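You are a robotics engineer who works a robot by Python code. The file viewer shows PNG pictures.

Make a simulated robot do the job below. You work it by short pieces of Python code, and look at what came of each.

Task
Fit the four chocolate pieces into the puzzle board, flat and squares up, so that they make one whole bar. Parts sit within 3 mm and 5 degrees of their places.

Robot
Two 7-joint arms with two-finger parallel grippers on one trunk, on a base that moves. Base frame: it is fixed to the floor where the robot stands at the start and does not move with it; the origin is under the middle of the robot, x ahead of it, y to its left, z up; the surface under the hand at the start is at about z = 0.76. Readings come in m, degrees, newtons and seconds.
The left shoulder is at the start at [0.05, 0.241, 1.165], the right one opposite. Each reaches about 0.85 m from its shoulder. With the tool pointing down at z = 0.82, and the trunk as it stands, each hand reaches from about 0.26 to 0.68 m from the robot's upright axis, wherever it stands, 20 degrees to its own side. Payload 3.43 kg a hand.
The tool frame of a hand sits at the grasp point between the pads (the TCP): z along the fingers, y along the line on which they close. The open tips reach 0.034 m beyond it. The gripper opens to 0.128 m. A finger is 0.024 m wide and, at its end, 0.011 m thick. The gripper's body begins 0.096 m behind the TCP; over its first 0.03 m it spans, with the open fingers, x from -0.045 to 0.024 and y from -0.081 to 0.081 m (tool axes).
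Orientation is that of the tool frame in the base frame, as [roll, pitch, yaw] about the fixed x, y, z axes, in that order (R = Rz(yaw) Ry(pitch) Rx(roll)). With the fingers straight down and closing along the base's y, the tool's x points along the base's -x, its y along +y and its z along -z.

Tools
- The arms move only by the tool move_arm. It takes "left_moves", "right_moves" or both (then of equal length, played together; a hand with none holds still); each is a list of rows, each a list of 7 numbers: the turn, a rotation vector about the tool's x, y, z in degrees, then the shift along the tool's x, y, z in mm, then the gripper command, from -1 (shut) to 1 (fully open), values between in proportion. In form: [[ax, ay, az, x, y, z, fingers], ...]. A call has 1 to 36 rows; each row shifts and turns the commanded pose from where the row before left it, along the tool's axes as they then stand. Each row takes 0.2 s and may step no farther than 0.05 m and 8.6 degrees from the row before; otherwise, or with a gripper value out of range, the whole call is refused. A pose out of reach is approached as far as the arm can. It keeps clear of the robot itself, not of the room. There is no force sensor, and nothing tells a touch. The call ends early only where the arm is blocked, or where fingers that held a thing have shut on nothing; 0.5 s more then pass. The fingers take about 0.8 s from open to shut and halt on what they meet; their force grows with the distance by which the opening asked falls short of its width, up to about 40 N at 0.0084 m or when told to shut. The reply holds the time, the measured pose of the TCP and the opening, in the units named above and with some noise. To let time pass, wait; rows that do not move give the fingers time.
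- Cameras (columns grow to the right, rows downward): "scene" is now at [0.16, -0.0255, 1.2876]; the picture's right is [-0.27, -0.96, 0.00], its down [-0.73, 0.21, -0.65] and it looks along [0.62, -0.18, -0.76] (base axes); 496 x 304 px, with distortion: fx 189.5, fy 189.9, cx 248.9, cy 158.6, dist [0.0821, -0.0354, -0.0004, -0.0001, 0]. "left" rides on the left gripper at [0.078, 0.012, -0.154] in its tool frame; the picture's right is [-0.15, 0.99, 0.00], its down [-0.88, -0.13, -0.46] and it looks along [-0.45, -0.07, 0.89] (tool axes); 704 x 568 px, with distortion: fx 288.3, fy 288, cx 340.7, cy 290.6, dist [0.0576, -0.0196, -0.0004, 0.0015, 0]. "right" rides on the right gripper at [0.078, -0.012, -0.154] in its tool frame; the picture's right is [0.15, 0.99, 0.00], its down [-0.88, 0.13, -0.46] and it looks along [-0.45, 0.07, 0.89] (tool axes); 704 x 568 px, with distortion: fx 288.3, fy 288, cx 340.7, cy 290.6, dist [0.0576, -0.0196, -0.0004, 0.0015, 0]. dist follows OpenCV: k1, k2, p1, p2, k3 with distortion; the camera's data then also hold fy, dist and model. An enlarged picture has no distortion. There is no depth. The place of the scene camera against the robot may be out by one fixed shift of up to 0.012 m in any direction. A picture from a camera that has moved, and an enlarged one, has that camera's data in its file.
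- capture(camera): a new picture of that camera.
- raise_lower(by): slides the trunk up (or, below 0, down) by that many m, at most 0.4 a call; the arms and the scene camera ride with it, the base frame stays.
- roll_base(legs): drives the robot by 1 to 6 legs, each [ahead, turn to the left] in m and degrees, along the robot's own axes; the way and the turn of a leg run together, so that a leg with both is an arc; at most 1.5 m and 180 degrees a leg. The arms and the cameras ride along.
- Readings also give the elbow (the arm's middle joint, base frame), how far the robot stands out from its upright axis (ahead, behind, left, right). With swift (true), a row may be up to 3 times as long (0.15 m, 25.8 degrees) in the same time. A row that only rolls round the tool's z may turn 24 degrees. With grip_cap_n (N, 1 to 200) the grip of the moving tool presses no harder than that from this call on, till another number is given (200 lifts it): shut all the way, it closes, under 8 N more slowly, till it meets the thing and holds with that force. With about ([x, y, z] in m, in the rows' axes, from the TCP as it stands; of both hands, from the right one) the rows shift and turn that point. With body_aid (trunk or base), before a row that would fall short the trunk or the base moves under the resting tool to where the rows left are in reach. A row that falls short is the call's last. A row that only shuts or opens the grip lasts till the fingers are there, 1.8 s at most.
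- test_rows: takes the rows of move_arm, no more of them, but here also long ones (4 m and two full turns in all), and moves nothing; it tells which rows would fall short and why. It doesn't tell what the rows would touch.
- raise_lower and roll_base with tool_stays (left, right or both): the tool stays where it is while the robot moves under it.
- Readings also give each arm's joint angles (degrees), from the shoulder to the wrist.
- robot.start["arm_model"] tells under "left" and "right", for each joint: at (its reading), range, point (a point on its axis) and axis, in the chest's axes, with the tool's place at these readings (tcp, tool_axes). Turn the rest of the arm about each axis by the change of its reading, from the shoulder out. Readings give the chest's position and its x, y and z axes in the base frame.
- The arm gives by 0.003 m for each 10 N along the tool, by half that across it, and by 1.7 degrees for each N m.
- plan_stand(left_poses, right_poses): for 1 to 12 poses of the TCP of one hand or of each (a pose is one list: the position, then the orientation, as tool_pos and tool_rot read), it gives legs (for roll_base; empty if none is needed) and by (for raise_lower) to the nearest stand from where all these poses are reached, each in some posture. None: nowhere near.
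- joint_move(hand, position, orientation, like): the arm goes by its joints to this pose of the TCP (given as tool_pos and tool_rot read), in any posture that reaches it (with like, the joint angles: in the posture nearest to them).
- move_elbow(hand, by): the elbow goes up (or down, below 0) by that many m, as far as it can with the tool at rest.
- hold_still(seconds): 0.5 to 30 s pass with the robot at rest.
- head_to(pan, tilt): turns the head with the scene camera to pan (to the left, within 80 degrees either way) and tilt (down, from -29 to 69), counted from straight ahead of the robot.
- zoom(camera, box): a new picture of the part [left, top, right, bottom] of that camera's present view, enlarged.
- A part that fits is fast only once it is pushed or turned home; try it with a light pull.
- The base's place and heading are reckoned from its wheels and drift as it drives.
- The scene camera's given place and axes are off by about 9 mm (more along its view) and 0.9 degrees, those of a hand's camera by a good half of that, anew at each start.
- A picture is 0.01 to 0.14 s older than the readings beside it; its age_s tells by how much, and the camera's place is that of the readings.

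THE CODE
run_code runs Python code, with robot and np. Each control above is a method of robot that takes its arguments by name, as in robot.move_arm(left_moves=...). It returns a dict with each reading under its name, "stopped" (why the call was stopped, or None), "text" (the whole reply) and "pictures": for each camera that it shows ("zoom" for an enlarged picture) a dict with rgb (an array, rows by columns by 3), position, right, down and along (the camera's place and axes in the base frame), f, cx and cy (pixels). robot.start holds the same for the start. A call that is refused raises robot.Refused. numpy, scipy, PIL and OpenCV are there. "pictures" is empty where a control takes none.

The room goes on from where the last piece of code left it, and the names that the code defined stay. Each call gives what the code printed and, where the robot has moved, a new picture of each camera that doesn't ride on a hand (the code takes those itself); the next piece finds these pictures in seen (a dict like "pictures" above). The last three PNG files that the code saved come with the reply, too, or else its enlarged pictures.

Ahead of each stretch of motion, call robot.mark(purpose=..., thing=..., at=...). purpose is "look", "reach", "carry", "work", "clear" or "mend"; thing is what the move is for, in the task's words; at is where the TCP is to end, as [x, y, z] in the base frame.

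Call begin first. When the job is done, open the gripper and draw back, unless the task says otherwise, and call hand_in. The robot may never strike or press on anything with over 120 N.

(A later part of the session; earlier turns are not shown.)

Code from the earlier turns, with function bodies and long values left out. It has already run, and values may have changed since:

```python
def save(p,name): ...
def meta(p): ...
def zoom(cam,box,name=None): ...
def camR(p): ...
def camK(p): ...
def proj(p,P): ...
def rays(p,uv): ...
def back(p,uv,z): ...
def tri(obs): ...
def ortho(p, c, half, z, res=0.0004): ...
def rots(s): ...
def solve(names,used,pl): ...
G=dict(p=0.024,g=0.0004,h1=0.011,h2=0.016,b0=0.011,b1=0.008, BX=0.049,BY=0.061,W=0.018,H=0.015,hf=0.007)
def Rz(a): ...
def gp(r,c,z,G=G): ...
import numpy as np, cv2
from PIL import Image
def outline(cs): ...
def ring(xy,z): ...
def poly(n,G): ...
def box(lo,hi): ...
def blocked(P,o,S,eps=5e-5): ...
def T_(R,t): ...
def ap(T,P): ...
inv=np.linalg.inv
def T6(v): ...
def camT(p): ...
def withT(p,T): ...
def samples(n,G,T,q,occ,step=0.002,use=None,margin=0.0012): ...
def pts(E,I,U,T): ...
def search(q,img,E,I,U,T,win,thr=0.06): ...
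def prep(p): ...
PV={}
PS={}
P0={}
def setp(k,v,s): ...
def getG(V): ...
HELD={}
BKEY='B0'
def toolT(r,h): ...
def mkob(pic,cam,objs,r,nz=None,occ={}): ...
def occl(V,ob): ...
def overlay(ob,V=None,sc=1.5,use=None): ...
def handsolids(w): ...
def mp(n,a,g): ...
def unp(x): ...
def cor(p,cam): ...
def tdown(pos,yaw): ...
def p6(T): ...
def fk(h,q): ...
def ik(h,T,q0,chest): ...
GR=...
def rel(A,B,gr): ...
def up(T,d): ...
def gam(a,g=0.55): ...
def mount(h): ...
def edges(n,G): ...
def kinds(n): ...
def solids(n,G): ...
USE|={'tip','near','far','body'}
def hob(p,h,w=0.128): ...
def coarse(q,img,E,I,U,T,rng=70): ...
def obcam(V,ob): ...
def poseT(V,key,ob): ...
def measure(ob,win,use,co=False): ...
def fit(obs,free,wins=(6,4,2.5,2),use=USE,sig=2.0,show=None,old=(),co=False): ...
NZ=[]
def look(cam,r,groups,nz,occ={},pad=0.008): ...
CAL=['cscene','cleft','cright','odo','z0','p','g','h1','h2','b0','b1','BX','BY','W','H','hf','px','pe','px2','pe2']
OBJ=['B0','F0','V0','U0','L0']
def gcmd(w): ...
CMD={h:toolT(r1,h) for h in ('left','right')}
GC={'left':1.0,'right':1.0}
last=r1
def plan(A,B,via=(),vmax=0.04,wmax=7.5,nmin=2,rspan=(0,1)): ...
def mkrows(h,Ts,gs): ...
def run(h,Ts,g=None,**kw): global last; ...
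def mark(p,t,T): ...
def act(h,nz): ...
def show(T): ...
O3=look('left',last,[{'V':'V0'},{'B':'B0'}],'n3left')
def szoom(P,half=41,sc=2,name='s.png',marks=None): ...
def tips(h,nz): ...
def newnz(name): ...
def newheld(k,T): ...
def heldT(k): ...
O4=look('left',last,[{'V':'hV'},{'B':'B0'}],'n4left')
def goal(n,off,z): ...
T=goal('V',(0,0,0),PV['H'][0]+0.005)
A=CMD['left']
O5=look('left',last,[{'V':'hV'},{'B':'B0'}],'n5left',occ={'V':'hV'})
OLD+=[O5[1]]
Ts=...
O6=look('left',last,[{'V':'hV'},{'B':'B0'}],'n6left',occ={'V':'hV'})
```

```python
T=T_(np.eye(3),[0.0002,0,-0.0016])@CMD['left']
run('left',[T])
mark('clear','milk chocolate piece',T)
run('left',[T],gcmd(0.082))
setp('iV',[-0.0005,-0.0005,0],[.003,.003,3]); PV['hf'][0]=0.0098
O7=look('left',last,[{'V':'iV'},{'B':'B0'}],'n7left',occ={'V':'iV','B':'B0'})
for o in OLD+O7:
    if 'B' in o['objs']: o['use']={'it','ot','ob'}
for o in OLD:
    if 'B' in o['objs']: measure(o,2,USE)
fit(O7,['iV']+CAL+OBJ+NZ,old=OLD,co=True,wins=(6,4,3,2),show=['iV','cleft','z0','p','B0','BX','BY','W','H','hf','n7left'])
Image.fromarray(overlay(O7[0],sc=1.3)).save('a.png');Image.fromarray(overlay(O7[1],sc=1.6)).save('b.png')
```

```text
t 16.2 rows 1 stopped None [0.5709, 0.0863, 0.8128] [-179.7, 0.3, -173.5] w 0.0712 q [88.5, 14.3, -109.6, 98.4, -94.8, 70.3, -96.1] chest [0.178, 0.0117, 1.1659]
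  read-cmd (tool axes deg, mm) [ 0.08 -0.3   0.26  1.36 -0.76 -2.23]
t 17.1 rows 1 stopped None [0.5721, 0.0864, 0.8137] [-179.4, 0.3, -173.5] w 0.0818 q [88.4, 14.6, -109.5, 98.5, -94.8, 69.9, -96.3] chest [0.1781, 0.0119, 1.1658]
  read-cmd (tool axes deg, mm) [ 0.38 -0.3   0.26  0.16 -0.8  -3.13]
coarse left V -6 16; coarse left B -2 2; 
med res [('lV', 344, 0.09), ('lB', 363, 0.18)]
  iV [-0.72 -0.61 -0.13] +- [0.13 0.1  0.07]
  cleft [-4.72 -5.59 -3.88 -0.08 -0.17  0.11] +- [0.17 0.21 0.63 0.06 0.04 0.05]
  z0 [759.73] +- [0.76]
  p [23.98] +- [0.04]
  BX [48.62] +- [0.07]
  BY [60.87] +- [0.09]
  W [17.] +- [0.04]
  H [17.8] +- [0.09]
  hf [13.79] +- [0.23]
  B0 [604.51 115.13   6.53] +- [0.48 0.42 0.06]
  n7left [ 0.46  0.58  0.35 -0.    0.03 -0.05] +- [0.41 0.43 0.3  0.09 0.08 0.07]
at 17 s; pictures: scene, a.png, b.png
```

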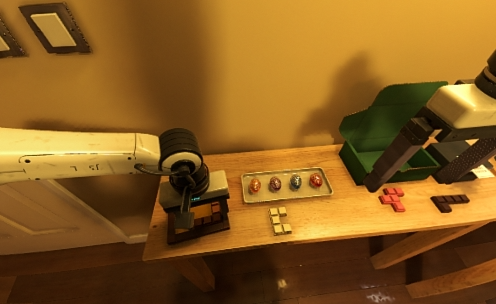

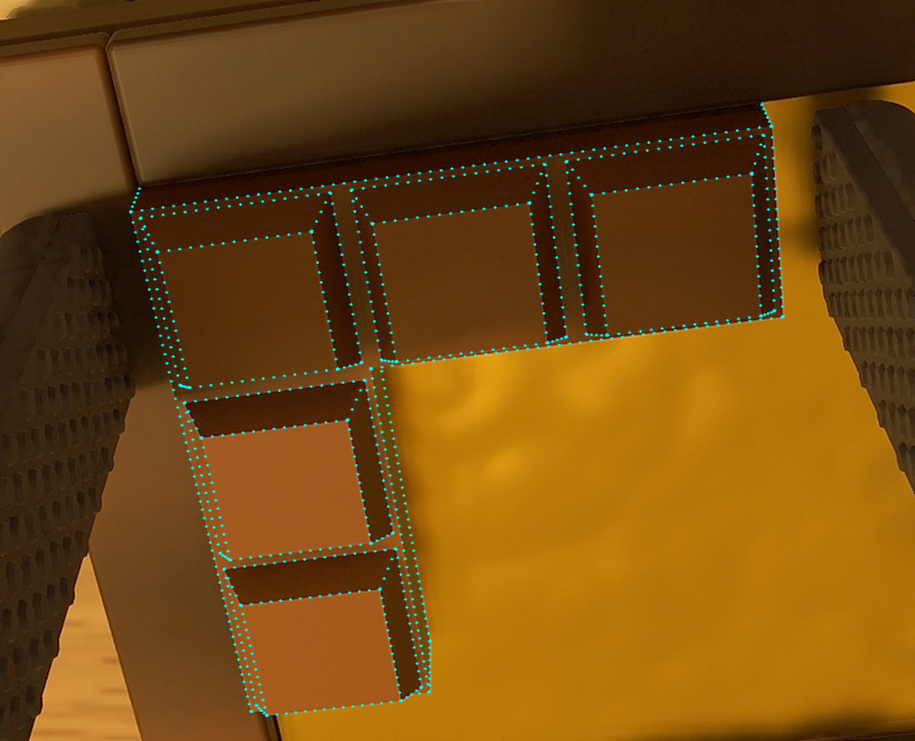

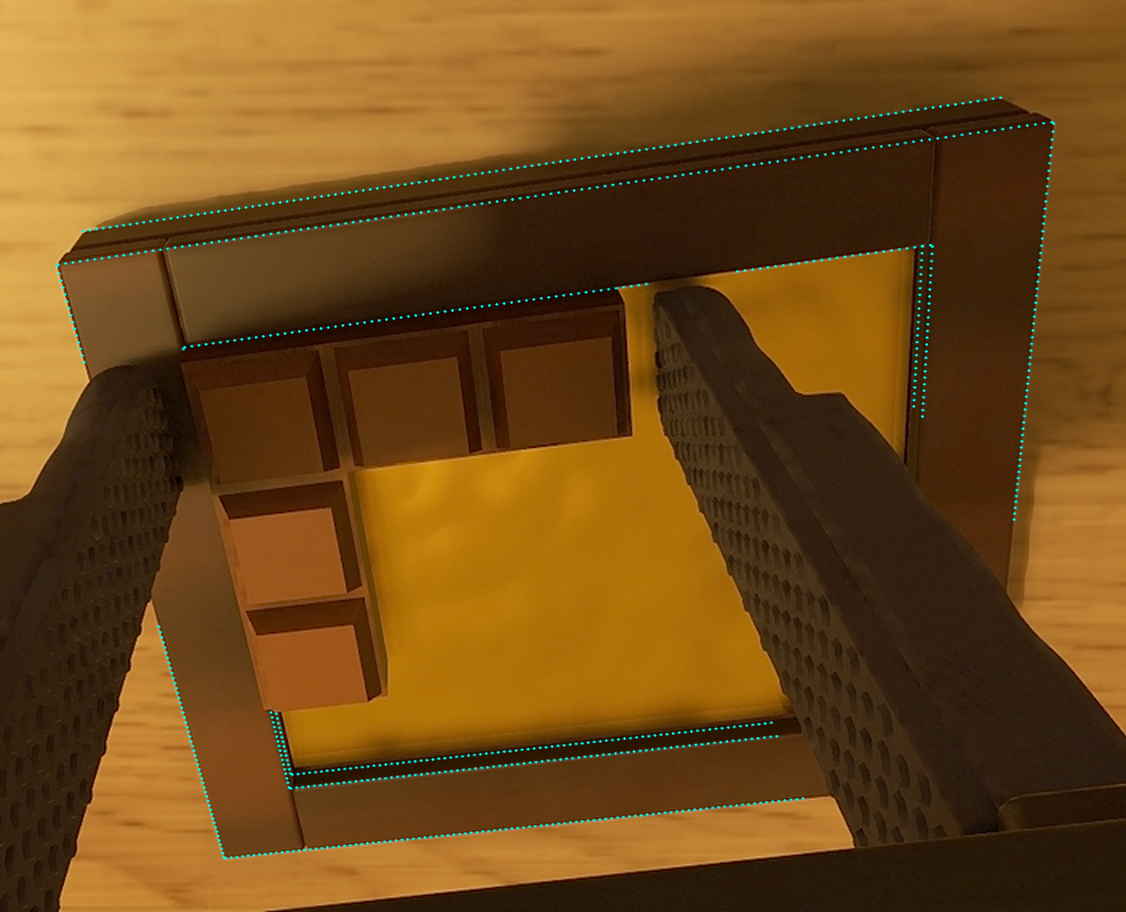

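```python
OLD+=O7; setp('hf',0.0138,0.001)
CMD['left']=act('left','n7left'); A=CMD['left']
T=tdown([0.53,0.43,0.94],6.5)
mark('clear','milk chocolate piece',T)
Ts=plan(A,T,via=[A[:3,3]+[0,0,0.10],A[:3,3]+[0,0,0.14]])
print(np.round([t[:3,3] for t in Ts[:4]],3)); print(robot.test_rows(left_moves=mkrows('left',Ts,[GC['left']]*len(Ts)))['text'])
run('left',Ts)
oc={'V':'iV','B':'B0'}
O8=look('left',last,[{'V':'iV'},{'B':'B0'}],'n8left',occ=oc)+look('scene',last,[{'V':'iV'},{'B':'B0'}],'n8scene',occ=oc)+look('right',last,[{'V':'iV'},{'B':'B0'},{'F':'F0'},{'L':'L0'}],'n8right',occ=oc)
def setuse(O):
    for o in O:
        if 'B' in o['objs']: o['use']={'it','ot','ob'}
        elif list(o['objs'].values())[0][0]=='i': o['use']={'top','ft','fs'}
setuse(O8)
fit(O8,['iV']+CAL+OBJ+NZ,old=OLD,co=True,wins=(6,4,3,2),show=['iV','cleft','cright','z0','p','B0','F0','BX','BY','W','H','hf','n8left','n8right','n8scene'])
Image.fromarray(np.hstack([gam(O8[1]['pic']['rgb'],.7),gam(O8[5]['pic']['rgb'],.7)])).save('a.png'); Image.fromarray(overlay(O8[2],sc=2)).save('b.png')
```

```text
[[0.572 0.087 0.82 ]
 [0.572 0.087 0.839]
 [0.571 0.091 0.871]
 [0.569 0.109 0.905]]
every row is in reach
t 20.3 rows 14 stopped None [0.5277, 0.4304, 0.9389] [-179.8, 0.1, -173.0] w 0.0818 q [104.2, 73.9, -104.6, 112.0, -86.7, 87.5, -143.2] chest [0.1782, 0.0124, 1.1636]
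  read-cmd (tool axes deg, mm) [ 0.2  -0.1  -0.5   2.24  0.66  1.1 ]
coarse left V -4 2; coarse left B -4 0; coarse scene V 2 0; coarse scene B 0 2; coarse right V -4 4; coarse right B 0 0; coarse right F 0 -2; coarse right L 0 -4; 
med res [('lV', 306, 0.18), ('lB', 520, 0.76), ('sV', 333, 0.15), ('sB', 542, 0.21), ('rV', 289, 0.14), ('rB', 525, 0.22), ('rF', 222, 0.13), ('rL', 382, 0.1)]
  iV [-0.63 -0.49 -0.09] +- [0.05 0.05 0.04]
  cleft [-4.69 -5.7  -3.89 -0.1  -0.18  0.11] +- [0.16 0.19 0.63 0.05 0.04 0.04]
  cright [-4.53  0.39 -5.95 -0.53 -0.11 -0.  ] +- [0.17 0.21 0.64 0.06 0.04 0.05]
  z0 [760.01] +- [0.7]
  p [23.98] +- [0.03]
  BX [48.62] +- [0.06]
  BY [60.81] +- [0.07]
  W [16.97] +- [0.03]
  H [17.78] +- [0.09]
  hf [13.53] +- [0.09]
  B0 [604.48 114.92   6.52] +- [0.44 0.36 0.05]
  F0 [ 564.38 -422.98   -6.13] +- [0.61 0.62 0.07]
  n8left [-0.17  0.63  0.32  0.03  0.07  0.01] +- [0.55 0.58 0.41 0.05 0.07 0.06]
  n8scene [-0.37 -0.38  0.28 -0.03  0.   -0.01] +- [0.79 0.8  0.46 0.09 0.09 0.08]
  n8right [ 0.22  0.07 -0.06  0.04 -0.04 -0.08] +- [0.49 0.52 0.26 0.03 0.07 0.06]
at 20 s; pictures: scene, a.png, b.png
```

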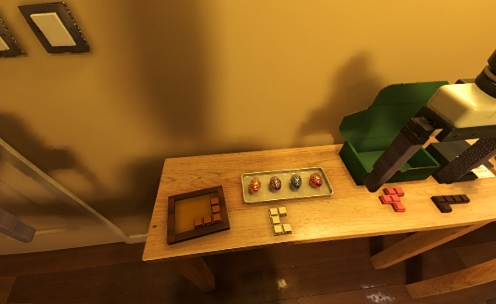

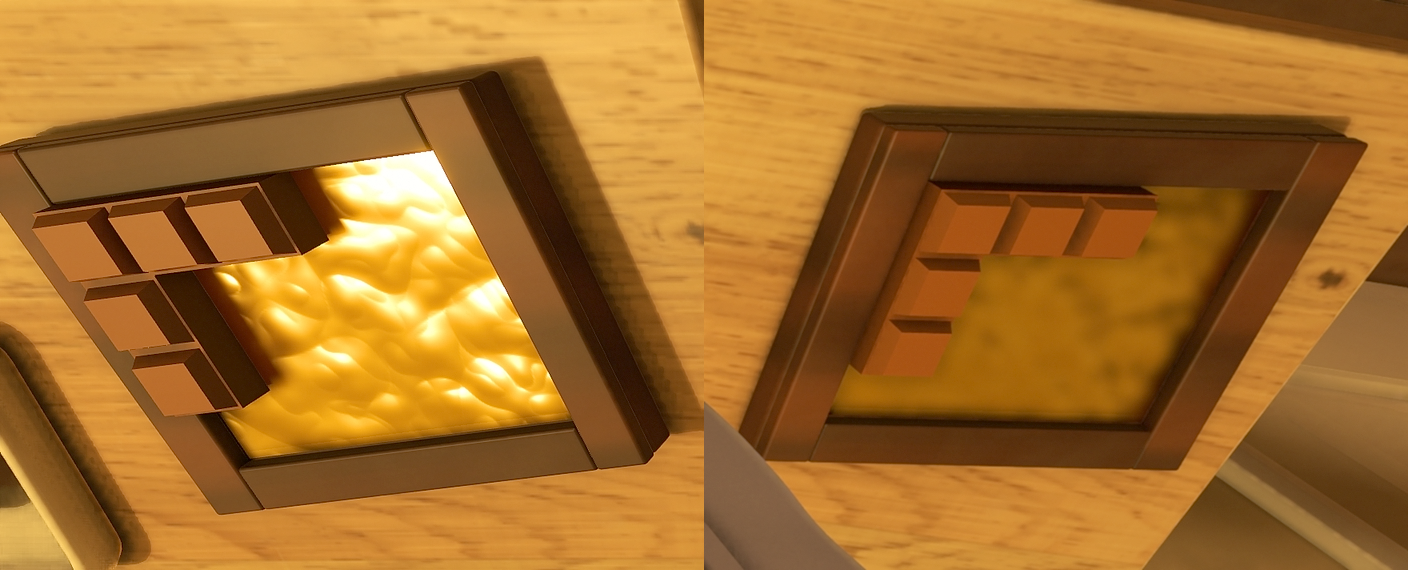

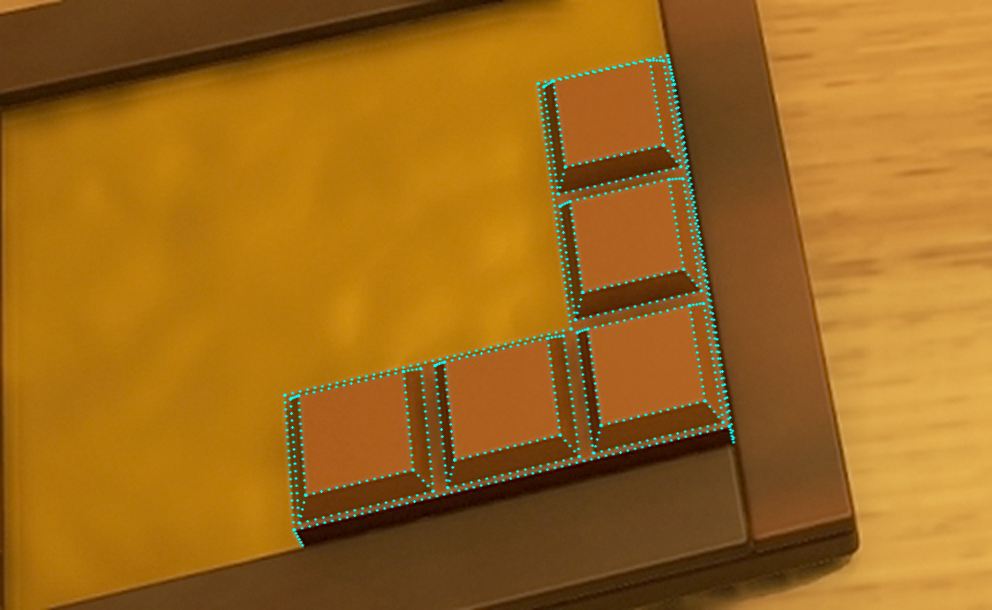

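```python
OLD+=O8; INS=['iV']
GR['F']=tdown([0.012,0.003,0.0385],-90)
CMD['right']=act('right','n8right')
Tg=poseT(PV,'F0',None)@GR['F']; T=up(Tg,0.027)
mark('reach','pink chocolate piece',Tg)
Ts=plan(CMD['right'],T,via=[T[:3,3]+[0,0,0.14],T[:3,3]+[0,0,0.08]],rspan=(0,0.85),wmax=8.3)
t=robot.test_rows(right_moves=mkrows('right',Ts,[0]*len(Ts)))['text']; print(t); assert 'every row' in t
run('right',Ts,gcmd(0.038))
O9=look('right',last,[{'F':'F0'},{'L':'L0'}],'n9right'); save(look.full,'a.png')
fit(O9,INS+CAL+OBJ+NZ,old=OLD,co=True,wins=(6,4,3,2),show=['cright','z0','p','F0','L0','n9right'])
print('tool in piece',show(inv(poseT(PV,'F0',None))@act('right','n9right')))
Image.fromarray(np.hstack([overlay(o,sc=1) for o in O9])).save('b.png')
```

```text
every row is in reach
t 24.0 rows 17 stopped None [0.5762, -0.4237, 0.8245] [-179.9, 0.0, 83.9] w 0.0385 q [54.0, 91.7, -74.4, 108.0, -95.4, 70.4, -58.8] chest [0.1782, 0.0123, 1.1636]
  read-cmd (tool axes deg, mm) [ 0.1  -0.   -0.03 -2.45 -0.17  1.01]
coarse right F -6 10; coarse right L -8 20; 
med res [('rF', 267, 0.14)]
  cright [-4.56  0.42 -6.35 -0.54 -0.11 -0.01] +- [0.17 0.21 0.6  0.06 0.04 0.05]
  z0 [759.95] +- [0.68]
  p [24.] +- [0.03]
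  F0 [ 564.09 -423.59   -6.15] +- [0.52 0.54 0.06]
  L0 [ 505.54 -604.43  -93.89] +- [0.62 0.7  0.06]
  n9right [ 1.46  0.4  -0.5  -0.01 -0.03 -0.06] +- [0.53 0.52 0.34 0.11 0.11 0.08]
tool in piece [  12.45    2.65   65.05 -179.91    0.03   90.12]
at 24 s; pictures: scene, a.png, b.png
```

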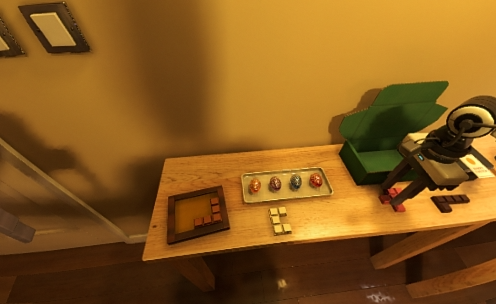

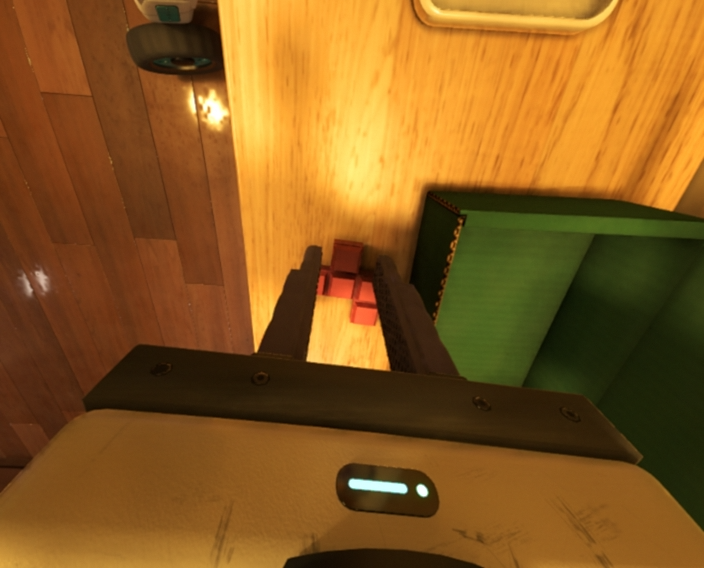

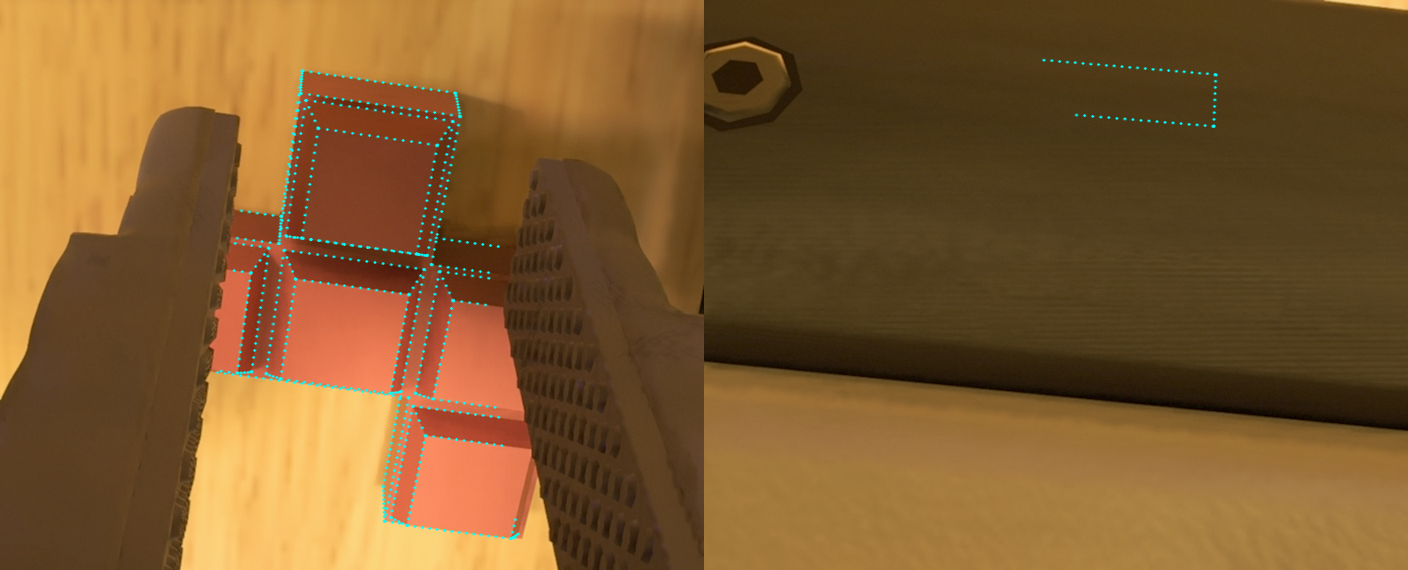

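```python
OLD+=O9[:1]
GR['F']=tdown([0.012,0.0028,0.038],-90)
CMD['right']=act('right','n9right'); T=poseT(PV,'F0',None)@GR['F']
Ts=plan(CMD['right'],T,via=[T[:3,3]+[0,0,0.015]],vmax=0.01)
run('right',Ts+[T,T],[GC['right']]*(len(Ts)+1)+[-1],grip_cap_n=20)
newheld('hF',inv(GR['F']))
O10=look('right',last,[{'F':'hF'}],'n10right')
fit(O10,['hF'],co=True,wins=(6,4,3,2))
print('tool in piece',show(inv(heldT('hF'))))
Image.fromarray(overlay(O10[0],sc=1)).save('b.png')
_=szoom([0.575,-0.43,0.775])
```

```text
t 26.7 rows 8 stopped None [0.5762, -0.421, 0.7984] [179.9, 0.1, 83.6] w 0.0229 q [51.5, 89.9, -76.2, 106.6, -97.6, 66.4, -57.6] chest [0.1782, 0.0123, 1.1636]
  read-cmd (tool axes deg, mm) [-0.1  -0.1   0.25  1.07 -0.24 -0.45]
coarse right F -2 6; 
med res [('rF', 128, 0.11)]
  hF [-1.23  0.1   0.21  0.13  0.13  0.05] +- [0.18 0.19 0.54 0.4  0.31 0.1 ]
tool in piece [ 11.9    4.03  38.21 179.87   0.13  90.05]
at 27 s; pictures: scene, b.png, s.png
```

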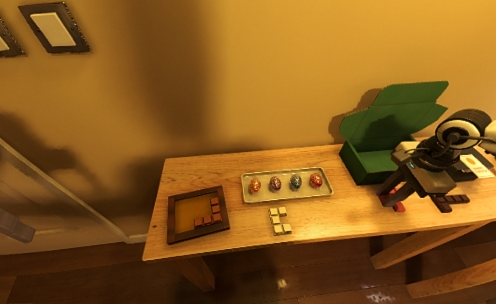

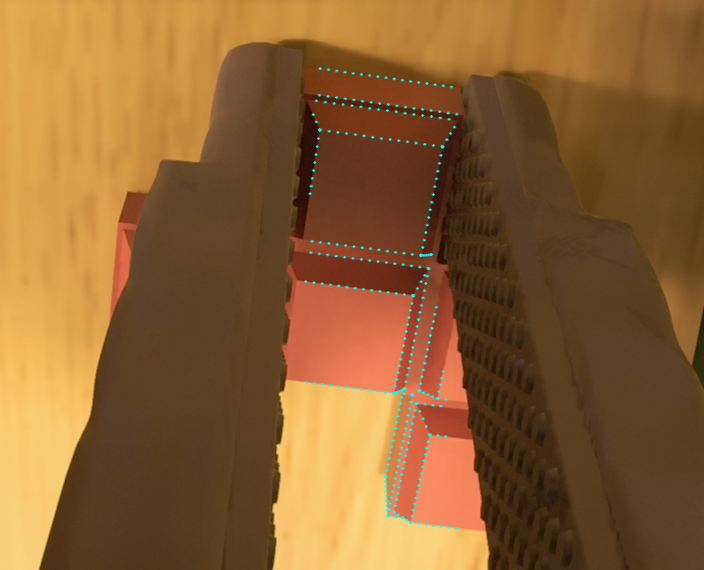

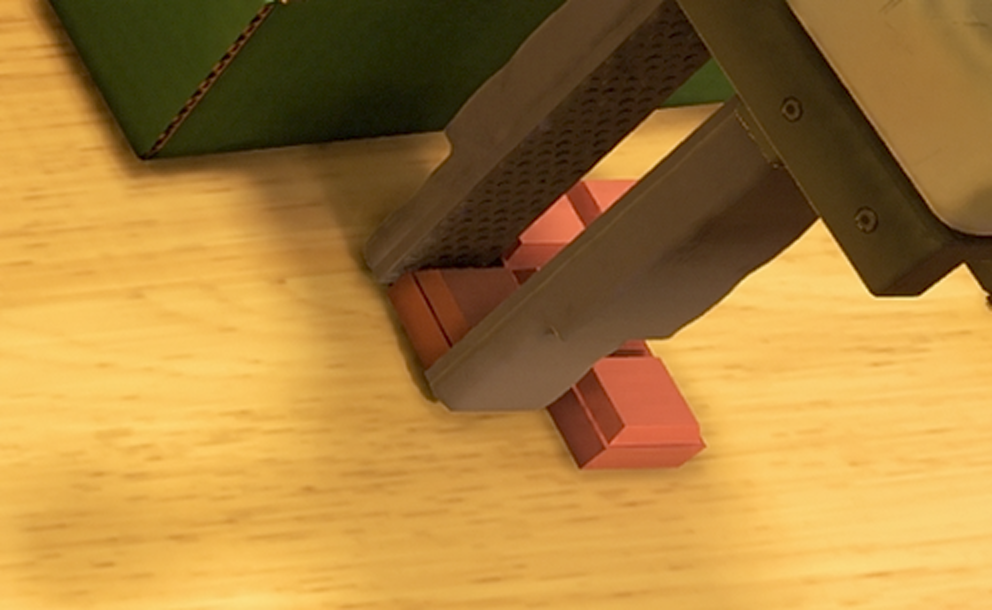

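```python
A=CMD['right']; T=goal('F',(0,0.001,0),0.035)
mark('carry','pink chocolate piece',goal('F',(0,0,0),0.0135))
Ts=plan(A,T,via=[A[:3,3]+[0,0,0.07],A[:3,3]+[-0.03,0.02,0.12],T[:3,3]+[-0.03,-0.03,0.07],T[:3,3]+[0,0,0.05]],vmax=0.046)
print(np.round([t[:3,3] for t in Ts],3).tolist())
t=robot.test_rows(right_moves=mkrows('right',Ts,[-1]*len(Ts)))['text']; print(t); assert 'every row' in t
run('right',Ts)
def survey(n,tag,placed,others=('left','scene'),co=True):
    oc={'B':BKEY,**{m:'i'+m for m in placed}}; hk='h'+n; nz='n%sright'%tag
    O=look('right',last,[{n:hk},{'B':BKEY}]+[{m:'i'+m} for m in placed],nz,occ={**oc,n:hk}); full=look.full; fr=[hk,nz]
    for cam in others:
        k='n%s%s'%(tag,cam); X=[]
        newnz(k); survey.tool=(toolT(last,'right'),nz)
        X=look(cam,last,[{'B':BKEY,n:hk,**{m:'i'+m for m in placed}}],k)
        for o in X: o['holder']=(toolT(last,'right'),nz); o['hands']=[(toolT(last,'right'),handsolids(last['right_gripper_width'])+[box([0.05,-0.045,-0.21],[0.115,0.02,-0.135]),box([-0.05,-0.09,-0.3],[0.045,0.09,-0.096])])]
        O+=X; fr.append(k)
    setuse(O)
    for o in O:
        if 'holder' in o: o['use']={'it','ot','ob','top','ft','fs'}
    O[0]['use']={'top','ft','fs'}
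    nr=2+len(placed)
    fit(O[:nr],fr[:2],co=co,wins=(6,4,3,2),show=[])
    print('hand cam only: piece in board',show(inv(poseT(PV,BKEY,None))@poseT(PV,hk,O[0])))
    if others:
        fit(O[nr:],fr[2:],wins=(6,4,3),show=[])
        fit(O,fr,wins=(3,2,2))
    print('tool in piece',show(inv(heldT(hk))))
    print('piece in board',show(inv(poseT(PV,BKEY,None))@poseT(PV,hk,O[0])))
    Image.fromarray(overlay(O[1],sc=1.6,use={'ot'})).save('a.png')
    for o,nm in zip(O[nr:],'bc'): Image.fromarray(overlay(o,sc=1.6 if o['cam']=='left' else 2,use={'ot','ft'})).save(nm+'.png')
    return O
def poseT(V,key,ob):
    if key=='T': return np.eye(4)
    v=V[key]
    if key.startswith('h'):
        tool,nz=ob.get('holder',(ob['tool'],ob['nz'])); return tool@T6(V[nz])@T6(v)@HELD[key]
    if key.startswith('i'): return poseT(V,BKEY if ob is None else {**ob['occ'],**ob['objs']}.get('B',BKEY),ob)@T_(Rz(v[2]),[v[0],v[1],V['hf'][0]])
    return T_(Rz(v[2]),[v[0],v[1],V['z0'][0]])
def fit(obs,free,wins=(6,4,2.5,2),use=USE,sig=2.0,show=None,old=(),co=False):
    allo=list(obs)+list(old); free=list(dict.fromkeys(free))
    def unpack(x):
        V=dict(PV); i=0
        for k in free: n=len(PV[k]); V[k]=P0[k]+x[i:i+n]*PS[k]; i+=n
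        return V
    owner=[k for k in free for _ in PV[k]]
    def dep(ob,k): return k in G or k=='z0' or k=='c'+ob['cam'] or k==ob.get('nz') or k==ob.get('holder',(0,0))[1] or k in ob['objs'].values() or k in ob['occ'].values() or (k=='odo' and ob.get('old'))
    def res(V,key=None,base=None):
        g=getG(V); EE={} if (key is None or key in G) else res.EE; R=[]
        for ob in allo:
            if key is not None and not dep(ob,key): R+=base[len(R):len(R)+len(ob['m'])]; continue
            q=obcam(V,ob)
            for n,k,I,U,uv,nr in ob['m']:
                if n not in EE: EE[n]=edges(n,g)
                R.append(((proj(q,pts(EE[n],I,U,poseT(V,k,ob)))-uv)*nr).sum(1))
        if key is None: res.EE=EE
        return R
    for j,win in enumerate(wins):
        for ob in obs: measure(ob,win,use,co and j==0)
        c=max(0.6,win/3.5); x=np.concatenate([(PV[k]-P0[k])/PS[k] for k in free])
        R=res(unpack(x)); r=np.concatenate(R); J=np.stack([(np.concatenate(res(unpack(x+1e-4*e),k,R))-r)/1e-4 for e,k in zip(np.eye(len(x)),owner)],1)
        dx=np.zeros(len(x))
        for it in range(14):
            w=1/(1+((r+J@dx)/(c*(1000 if it==0 and co and j==0 else 3 if it<4 else 1)))**2)/sig**2; H=J.T@(J*w[:,None])+np.eye(len(x)); dx=-np.linalg.solve(H,J.T@(w*r)+x)
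        PV.update(unpack(x+dx))
    R=res(PV); sd=np.sqrt(np.diag(inv(H))); i=0; j=0
    for ob in allo:
        ob['res']={}
        for mm in ob['m']: ob['res'][mm[0]]=(mm[2],R[j]); j+=1
    print('\nmed res',[(ob['cam'][0]+n[0],len(r),round(float(np.median(abs(r))),2)) for ob in obs for n,(_,r) in ob['res'].items()])
    for k in free:
        n=len(PV[k]); u=np.array({1:[1000],3:[1000,1000,1],6:[1000]*3+[1]*3}[n])
        if show is None or k in show: print(' ',k,np.round(PV[k]*u,2),'+-',np.round(sd[i:i+n]*PS[k]*u,2))
        i+=n
O11=survey('F','11','V')
```

```text
[[0.576, -0.422, 0.805], [0.575, -0.418, 0.827], [0.571, -0.394, 0.853], [0.57, -0.354, 0.871], [0.57, -0.312, 0.881], [0.571, -0.268, 0.887], [0.573, -0.225, 0.891], [0.575, -0.181, 0.893], [0.578, -0.137, 0.894], [0.582, -0.094, 0.893], [0.587, -0.05, 0.892], [0.592, -0.007, 0.889], [0.598, 0.037, 0.883], [0.605, 0.079, 0.874], [0.612, 0.111, 0.859], [0.615, 0.121, 0.84], [0.616, 0.121, 0.833]]
every row is in reach
t 30.5 rows 17 stopped None [0.6178, 0.1216, 0.8339] [179.6, -0.3, 96.6] w 0.0228 q [71.4, 2.7, -83.2, 77.8, -109.7, 91.4, -15.1] chest [0.1782, 0.0123, 1.1637]
  read-cmd (tool axes deg, mm) [-0.27  0.43 -0.04  0.18  2.22 -0.74]
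coarse right F 0 0; coarse right B 4 2; coarse right V 8 4; 
med res [('rF', 102, 0.11), ('rB', 358, 0.49), ('rV', 170, 0.16)]
hand cam only: piece in board [ 1.23  2.28 35.99  0.37 -0.07  0.08]

med res [('lB', 386, 0.38), ('lF', 52, 0.24), ('lV', 132, 0.25), ('sB', 346, 0.22), ('sF', 83, 0.27), ('sV', 332, 0.15)]

med res [('rF', 101, 0.09), ('rB', 358, 0.48), ('rV', 170, 0.17), ('lB', 377, 0.33), ('lF', 49, 0.19), ('lV', 128, 0.12), ('sB', 344, 0.21), ('sF', 83, 0.25), ('sV', 331, 0.14)]
  hF [-1.18  0.21  0.46  0.26  0.02  0.09] +- [0.13 0.2  0.36 0.41 0.28 0.12]
  n11right [ 0.74 -1.14 -0.31  0.02 -0.01 -0.08] +- [0.1  0.1  0.11 0.09 0.09 0.04]
  n11left [ 0.08 -2.53  0.91 -0.08  0.05  0.01] +- [0.4  0.26 0.42 0.06 0.08 0.05]
  n11scene [-0.18  0.03  0.09 -0.    0.   -0.01] +- [0.72 0.73 0.44 0.07 0.07 0.07]
tool in piece [ 11.78   3.98  38.46 179.74   0.02  90.09]
piece in board [ 1.27  2.17 35.75  0.32 -0.12  0.07]
at 31 s; pictures: scene, a.png, b.png, c.png
```

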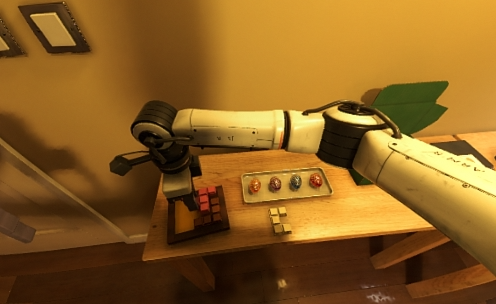

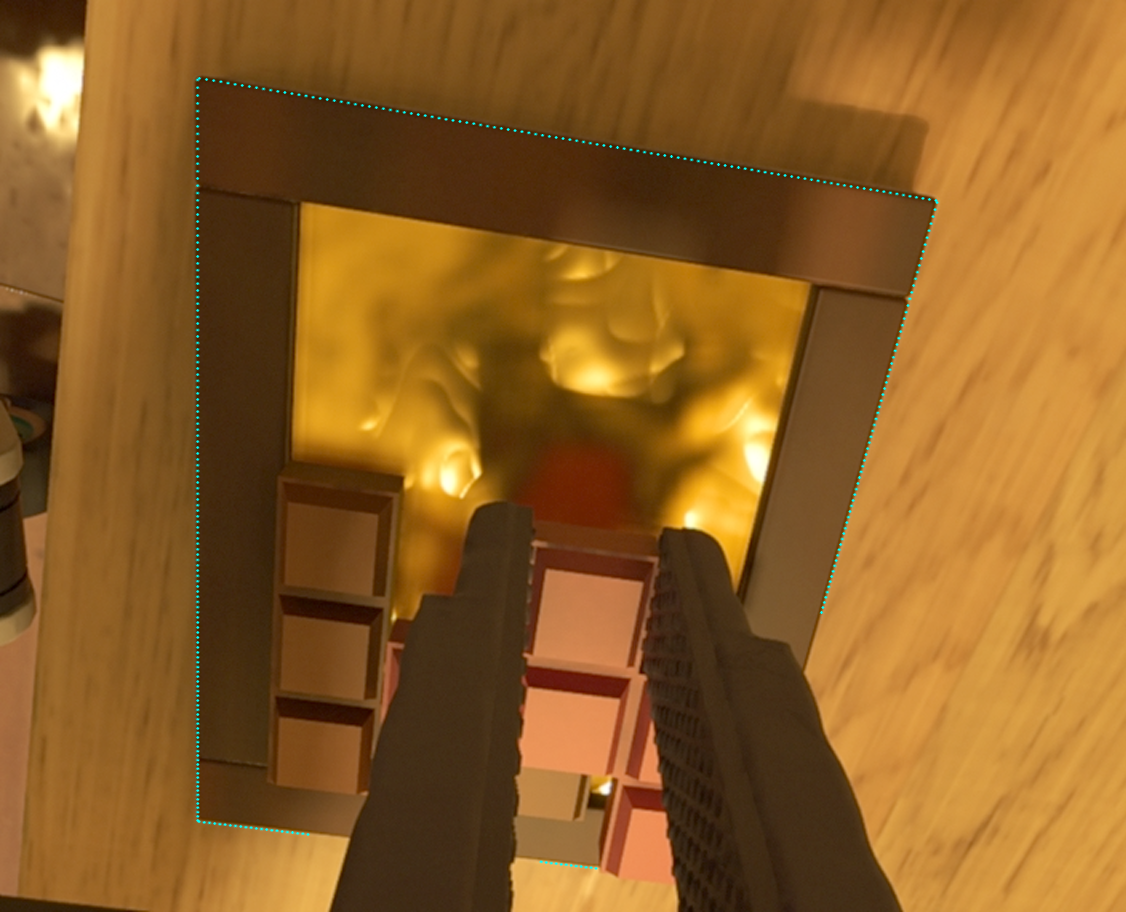

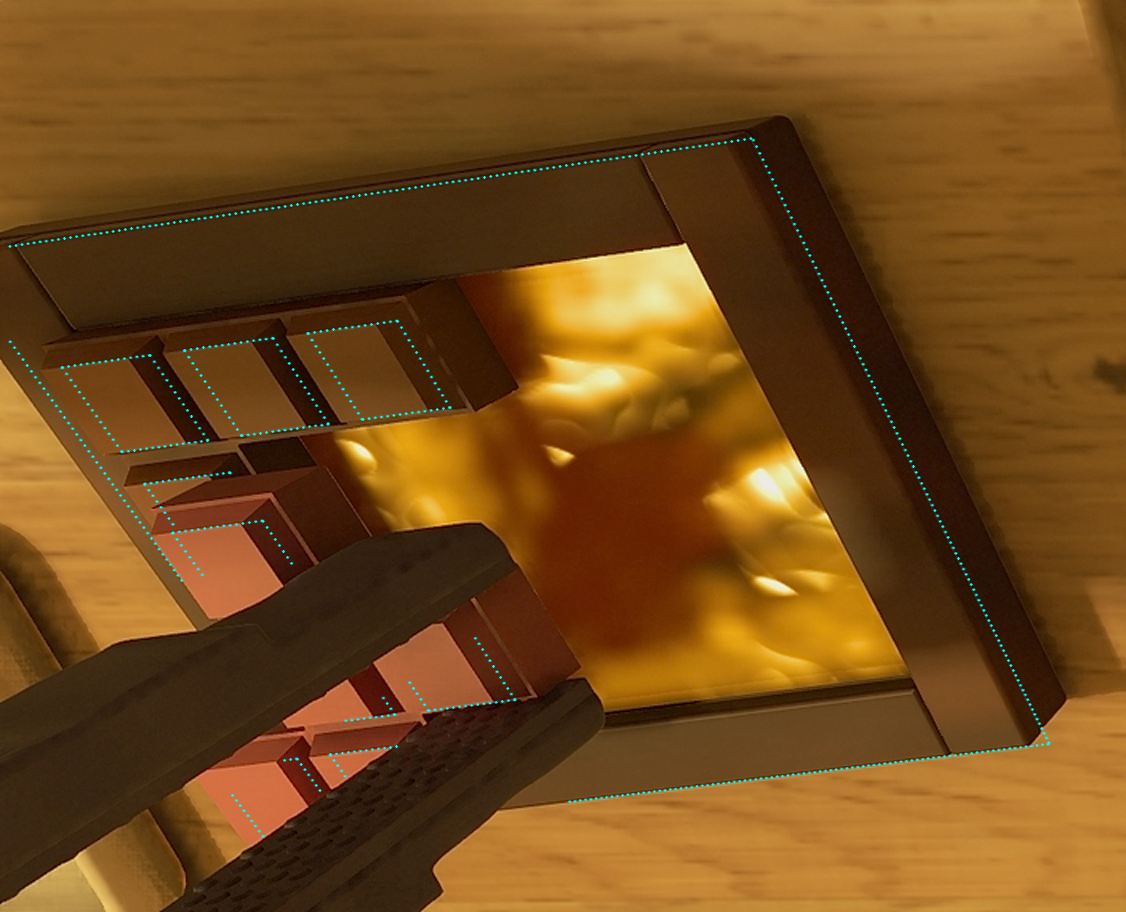

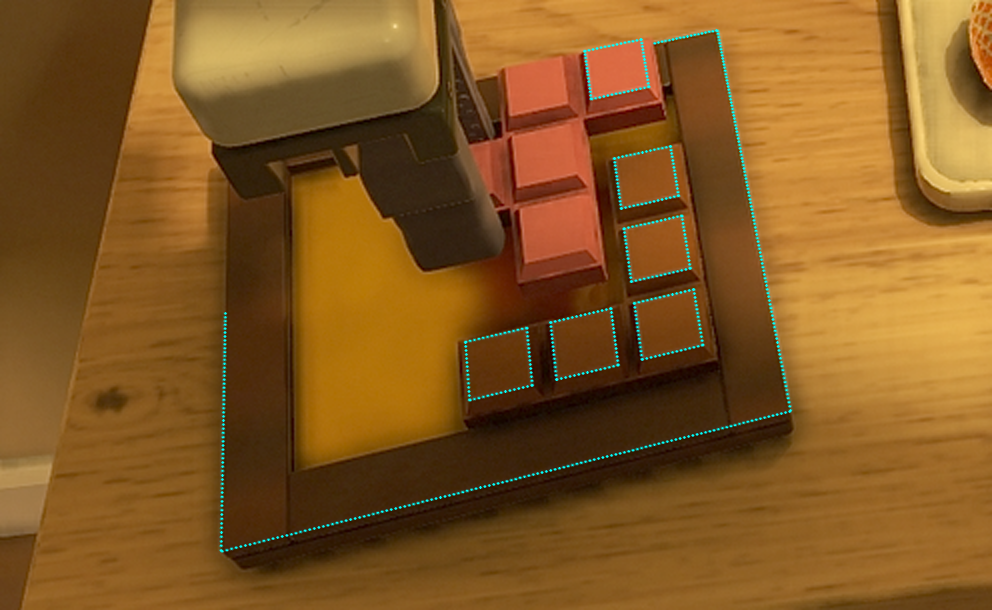

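```python
CMD['right']=act('right','n11right')
mm=lambda x,y,a=0:(x/1000,y/1000,a)
run('right',[goal('F',mm(1.0,1.8),0.032),goal('F',mm(0.6,1.3),0.027),goal('F',mm(0.3,0.9),0.023),goal('F',mm(-0.1,0.5),0.0205)])
O12=survey('F','12','V')
```

```text
t 31.6 rows 4 stopped None [0.615, 0.1192, 0.8183] [179.8, 0.4, 96.6] w 0.0228 q [70.3, 2.5, -84.3, 76.9, -110.6, 90.2, -15.4] chest [0.1782, 0.0123, 1.1637]
  read-cmd (tool axes deg, mm) [ 0.06 -0.38 -0.   -1.33 -0.63  0.61]
coarse right F 0 0; coarse right B -4 4; coarse right V -6 4; 
med res [('rF', 104, 0.13), ('rB', 369, 0.76), ('rV', 164, 0.22)]
hand cam only: piece in board [ 0.16  0.52 21.28 -0.23  0.06  0.06]

med res [('lB', 378, 0.44), ('lF', 57, 0.2), ('lV', 135, 0.38), ('sB', 341, 0.18), ('sF', 69, 0.2), ('sV', 336, 0.16)]

med res [('rF', 105, 0.16), ('rB', 369, 0.78), ('rV', 164, 0.21), ('lB', 366, 0.36), ('lF', 53, 0.16), ('lV', 129, 0.17), ('sB', 340, 0.17), ('sF', 69, 0.15), ('sV', 334, 0.14)]
  hF [-1.09  0.13  0.28  0.17  0.03  0.06] +- [0.14 0.19 0.38 0.42 0.29 0.1 ]
  n12right [ 1.34  0.98 -0.93 -0.06  0.06 -0.03] +- [0.08 0.08 0.11 0.09 0.08 0.05]
  n12left [-0.08 -2.    0.78 -0.09  0.01 -0.01] +- [0.41 0.3  0.44 0.08 0.08 0.05]
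  n12scene [-0.24  0.07  0.16 -0.01 -0.01 -0.  ] +- [0.73 0.74 0.44 0.07 0.07 0.07]
tool in piece [ 11.87   3.89  38.28 179.83   0.03  90.06]
piece in board [ 0.23  0.38 21.   -0.31 -0.09  0.06]
at 32 s; pictures: scene, a.png, b.png, c.png
```

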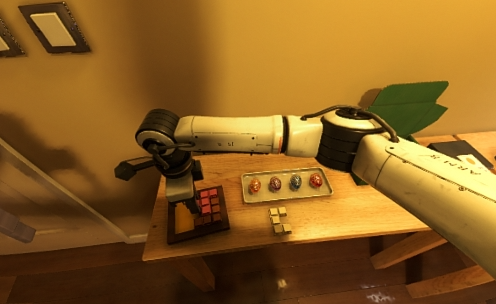

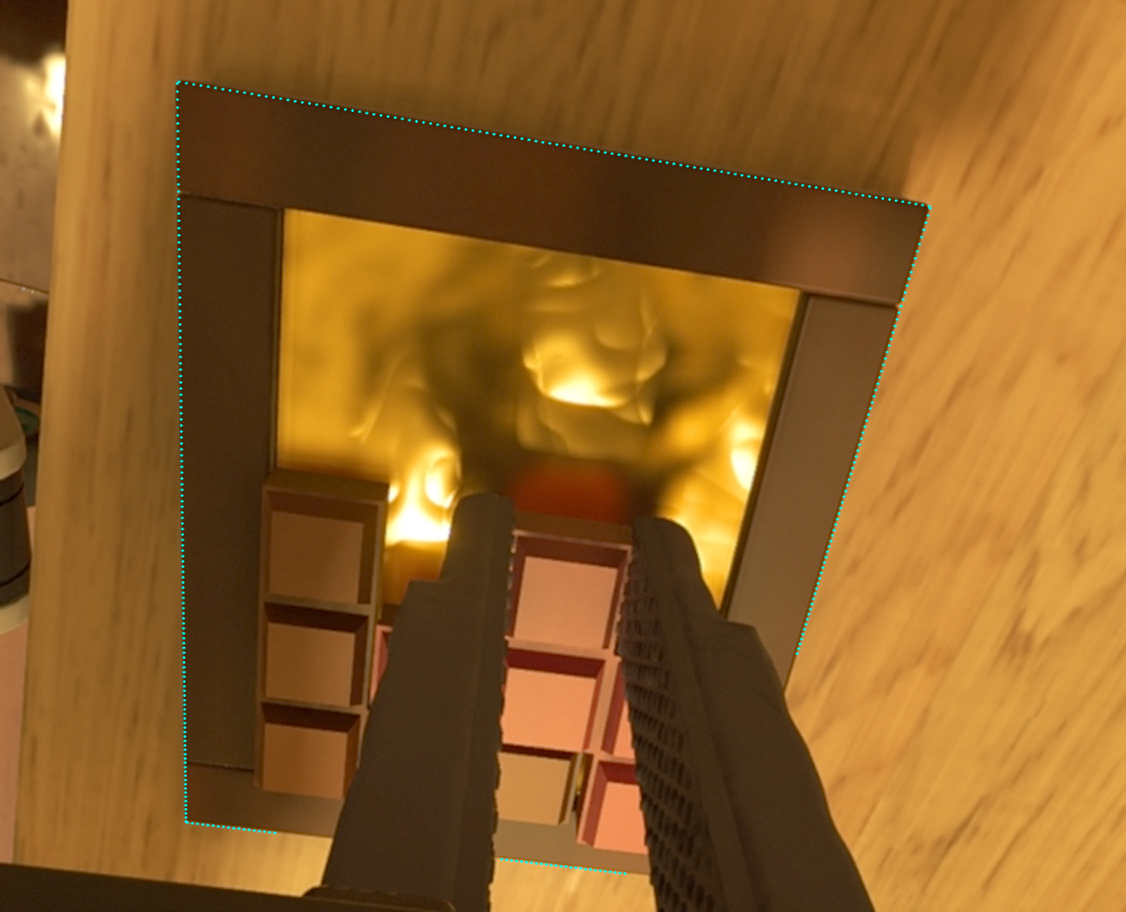

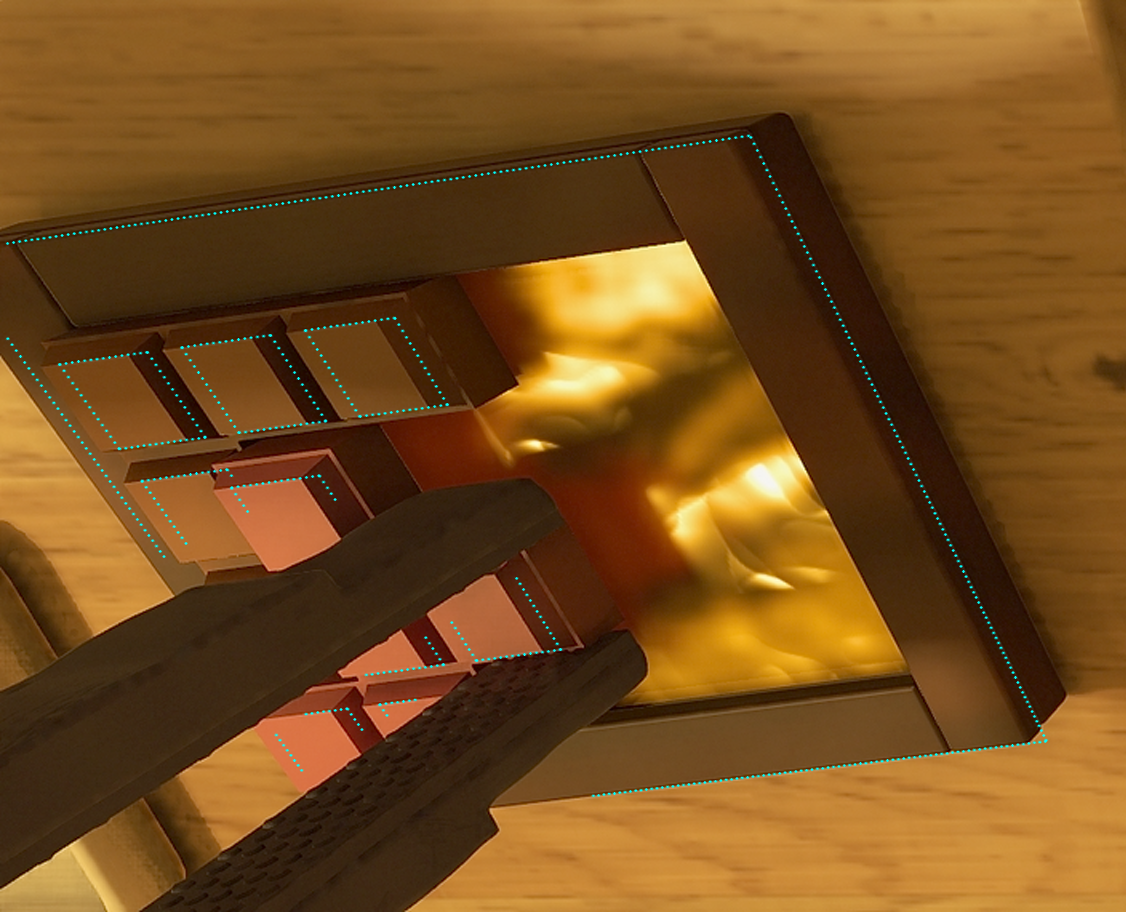

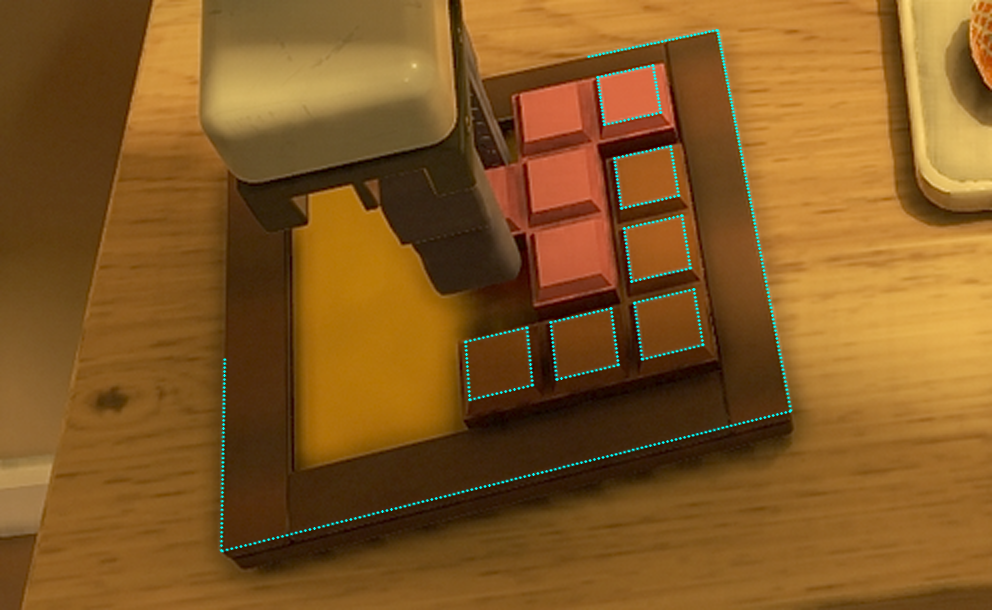

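```python
def shiftB(A,d): return T_(np.eye(3),Rz(PV[BKEY][2])@(np.array(d)/1000))@A
A=CMD['right']=act('right','n12right')
run('right',[shiftB(A,d) for d in ((-0.35,-0.2,-2),(-0.35,-0.4,-4.5),(-0.35,-0.75,-6.5),(-0.35,-0.75,-7.7))])
O13=survey('F','13','V')
```

```text
t 32.6 rows 4 stopped None [0.6152, 0.1189, 0.812] [179.8, 0.2, 96.7] w 0.0228 q [69.7, 2.5, -84.8, 76.5, -111.0, 89.5, -15.6] chest [0.1779, 0.0123, 1.1638]
  read-cmd (tool axes deg, mm) [ 0.06  0.14 -0.07 -0.92 -0.45 -0.47]
coarse right F 0 0; coarse right B 0 2; coarse right V 2 6; 
med res [('rF', 103, 0.15), ('rB', 366, 0.5), ('rV', 173, 0.19)]
hand cam only: piece in board [-0.94 -0.22 13.89 -0.08 -0.12  0.11]

med res [('lB', 383, 0.51), ('lF', 56, 0.37), ('lV', 135, 0.24), ('sB', 334, 0.21), ('sF', 69, 0.42), ('sV', 317, 0.13)]

med res [('rF', 103, 0.13), ('rB', 366, 0.52), ('rV', 173, 0.18), ('lB', 375, 0.3), ('lF', 54, 0.27), ('lV', 130, 0.13), ('sB', 328, 0.19), ('sF', 69, 0.11), ('sV', 317, 0.13)]
  hF [-1.19  0.18  0.6   0.15 -0.09  0.07] +- [0.13 0.2  0.36 0.42 0.29 0.11]
  n13right [ 0.9  -0.35  0.01 -0.05 -0.    0.04] +- [0.07 0.07 0.1  0.09 0.08 0.04]
  n13left [-0.13 -2.12  0.9  -0.11  0.05 -0.  ] +- [0.4  0.29 0.43 0.07 0.08 0.05]
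  n13scene [-0.21  0.05  0.19  0.    0.   -0.  ] +- [0.73 0.74 0.45 0.07 0.07 0.07]
tool in piece [ 11.82   3.99  38.6  179.85  -0.09  90.07]
piece in board [-0.88 -0.47 13.44 -0.29 -0.1   0.09]
at 33 s; pictures: scene, a.png, b.png, c.png
```

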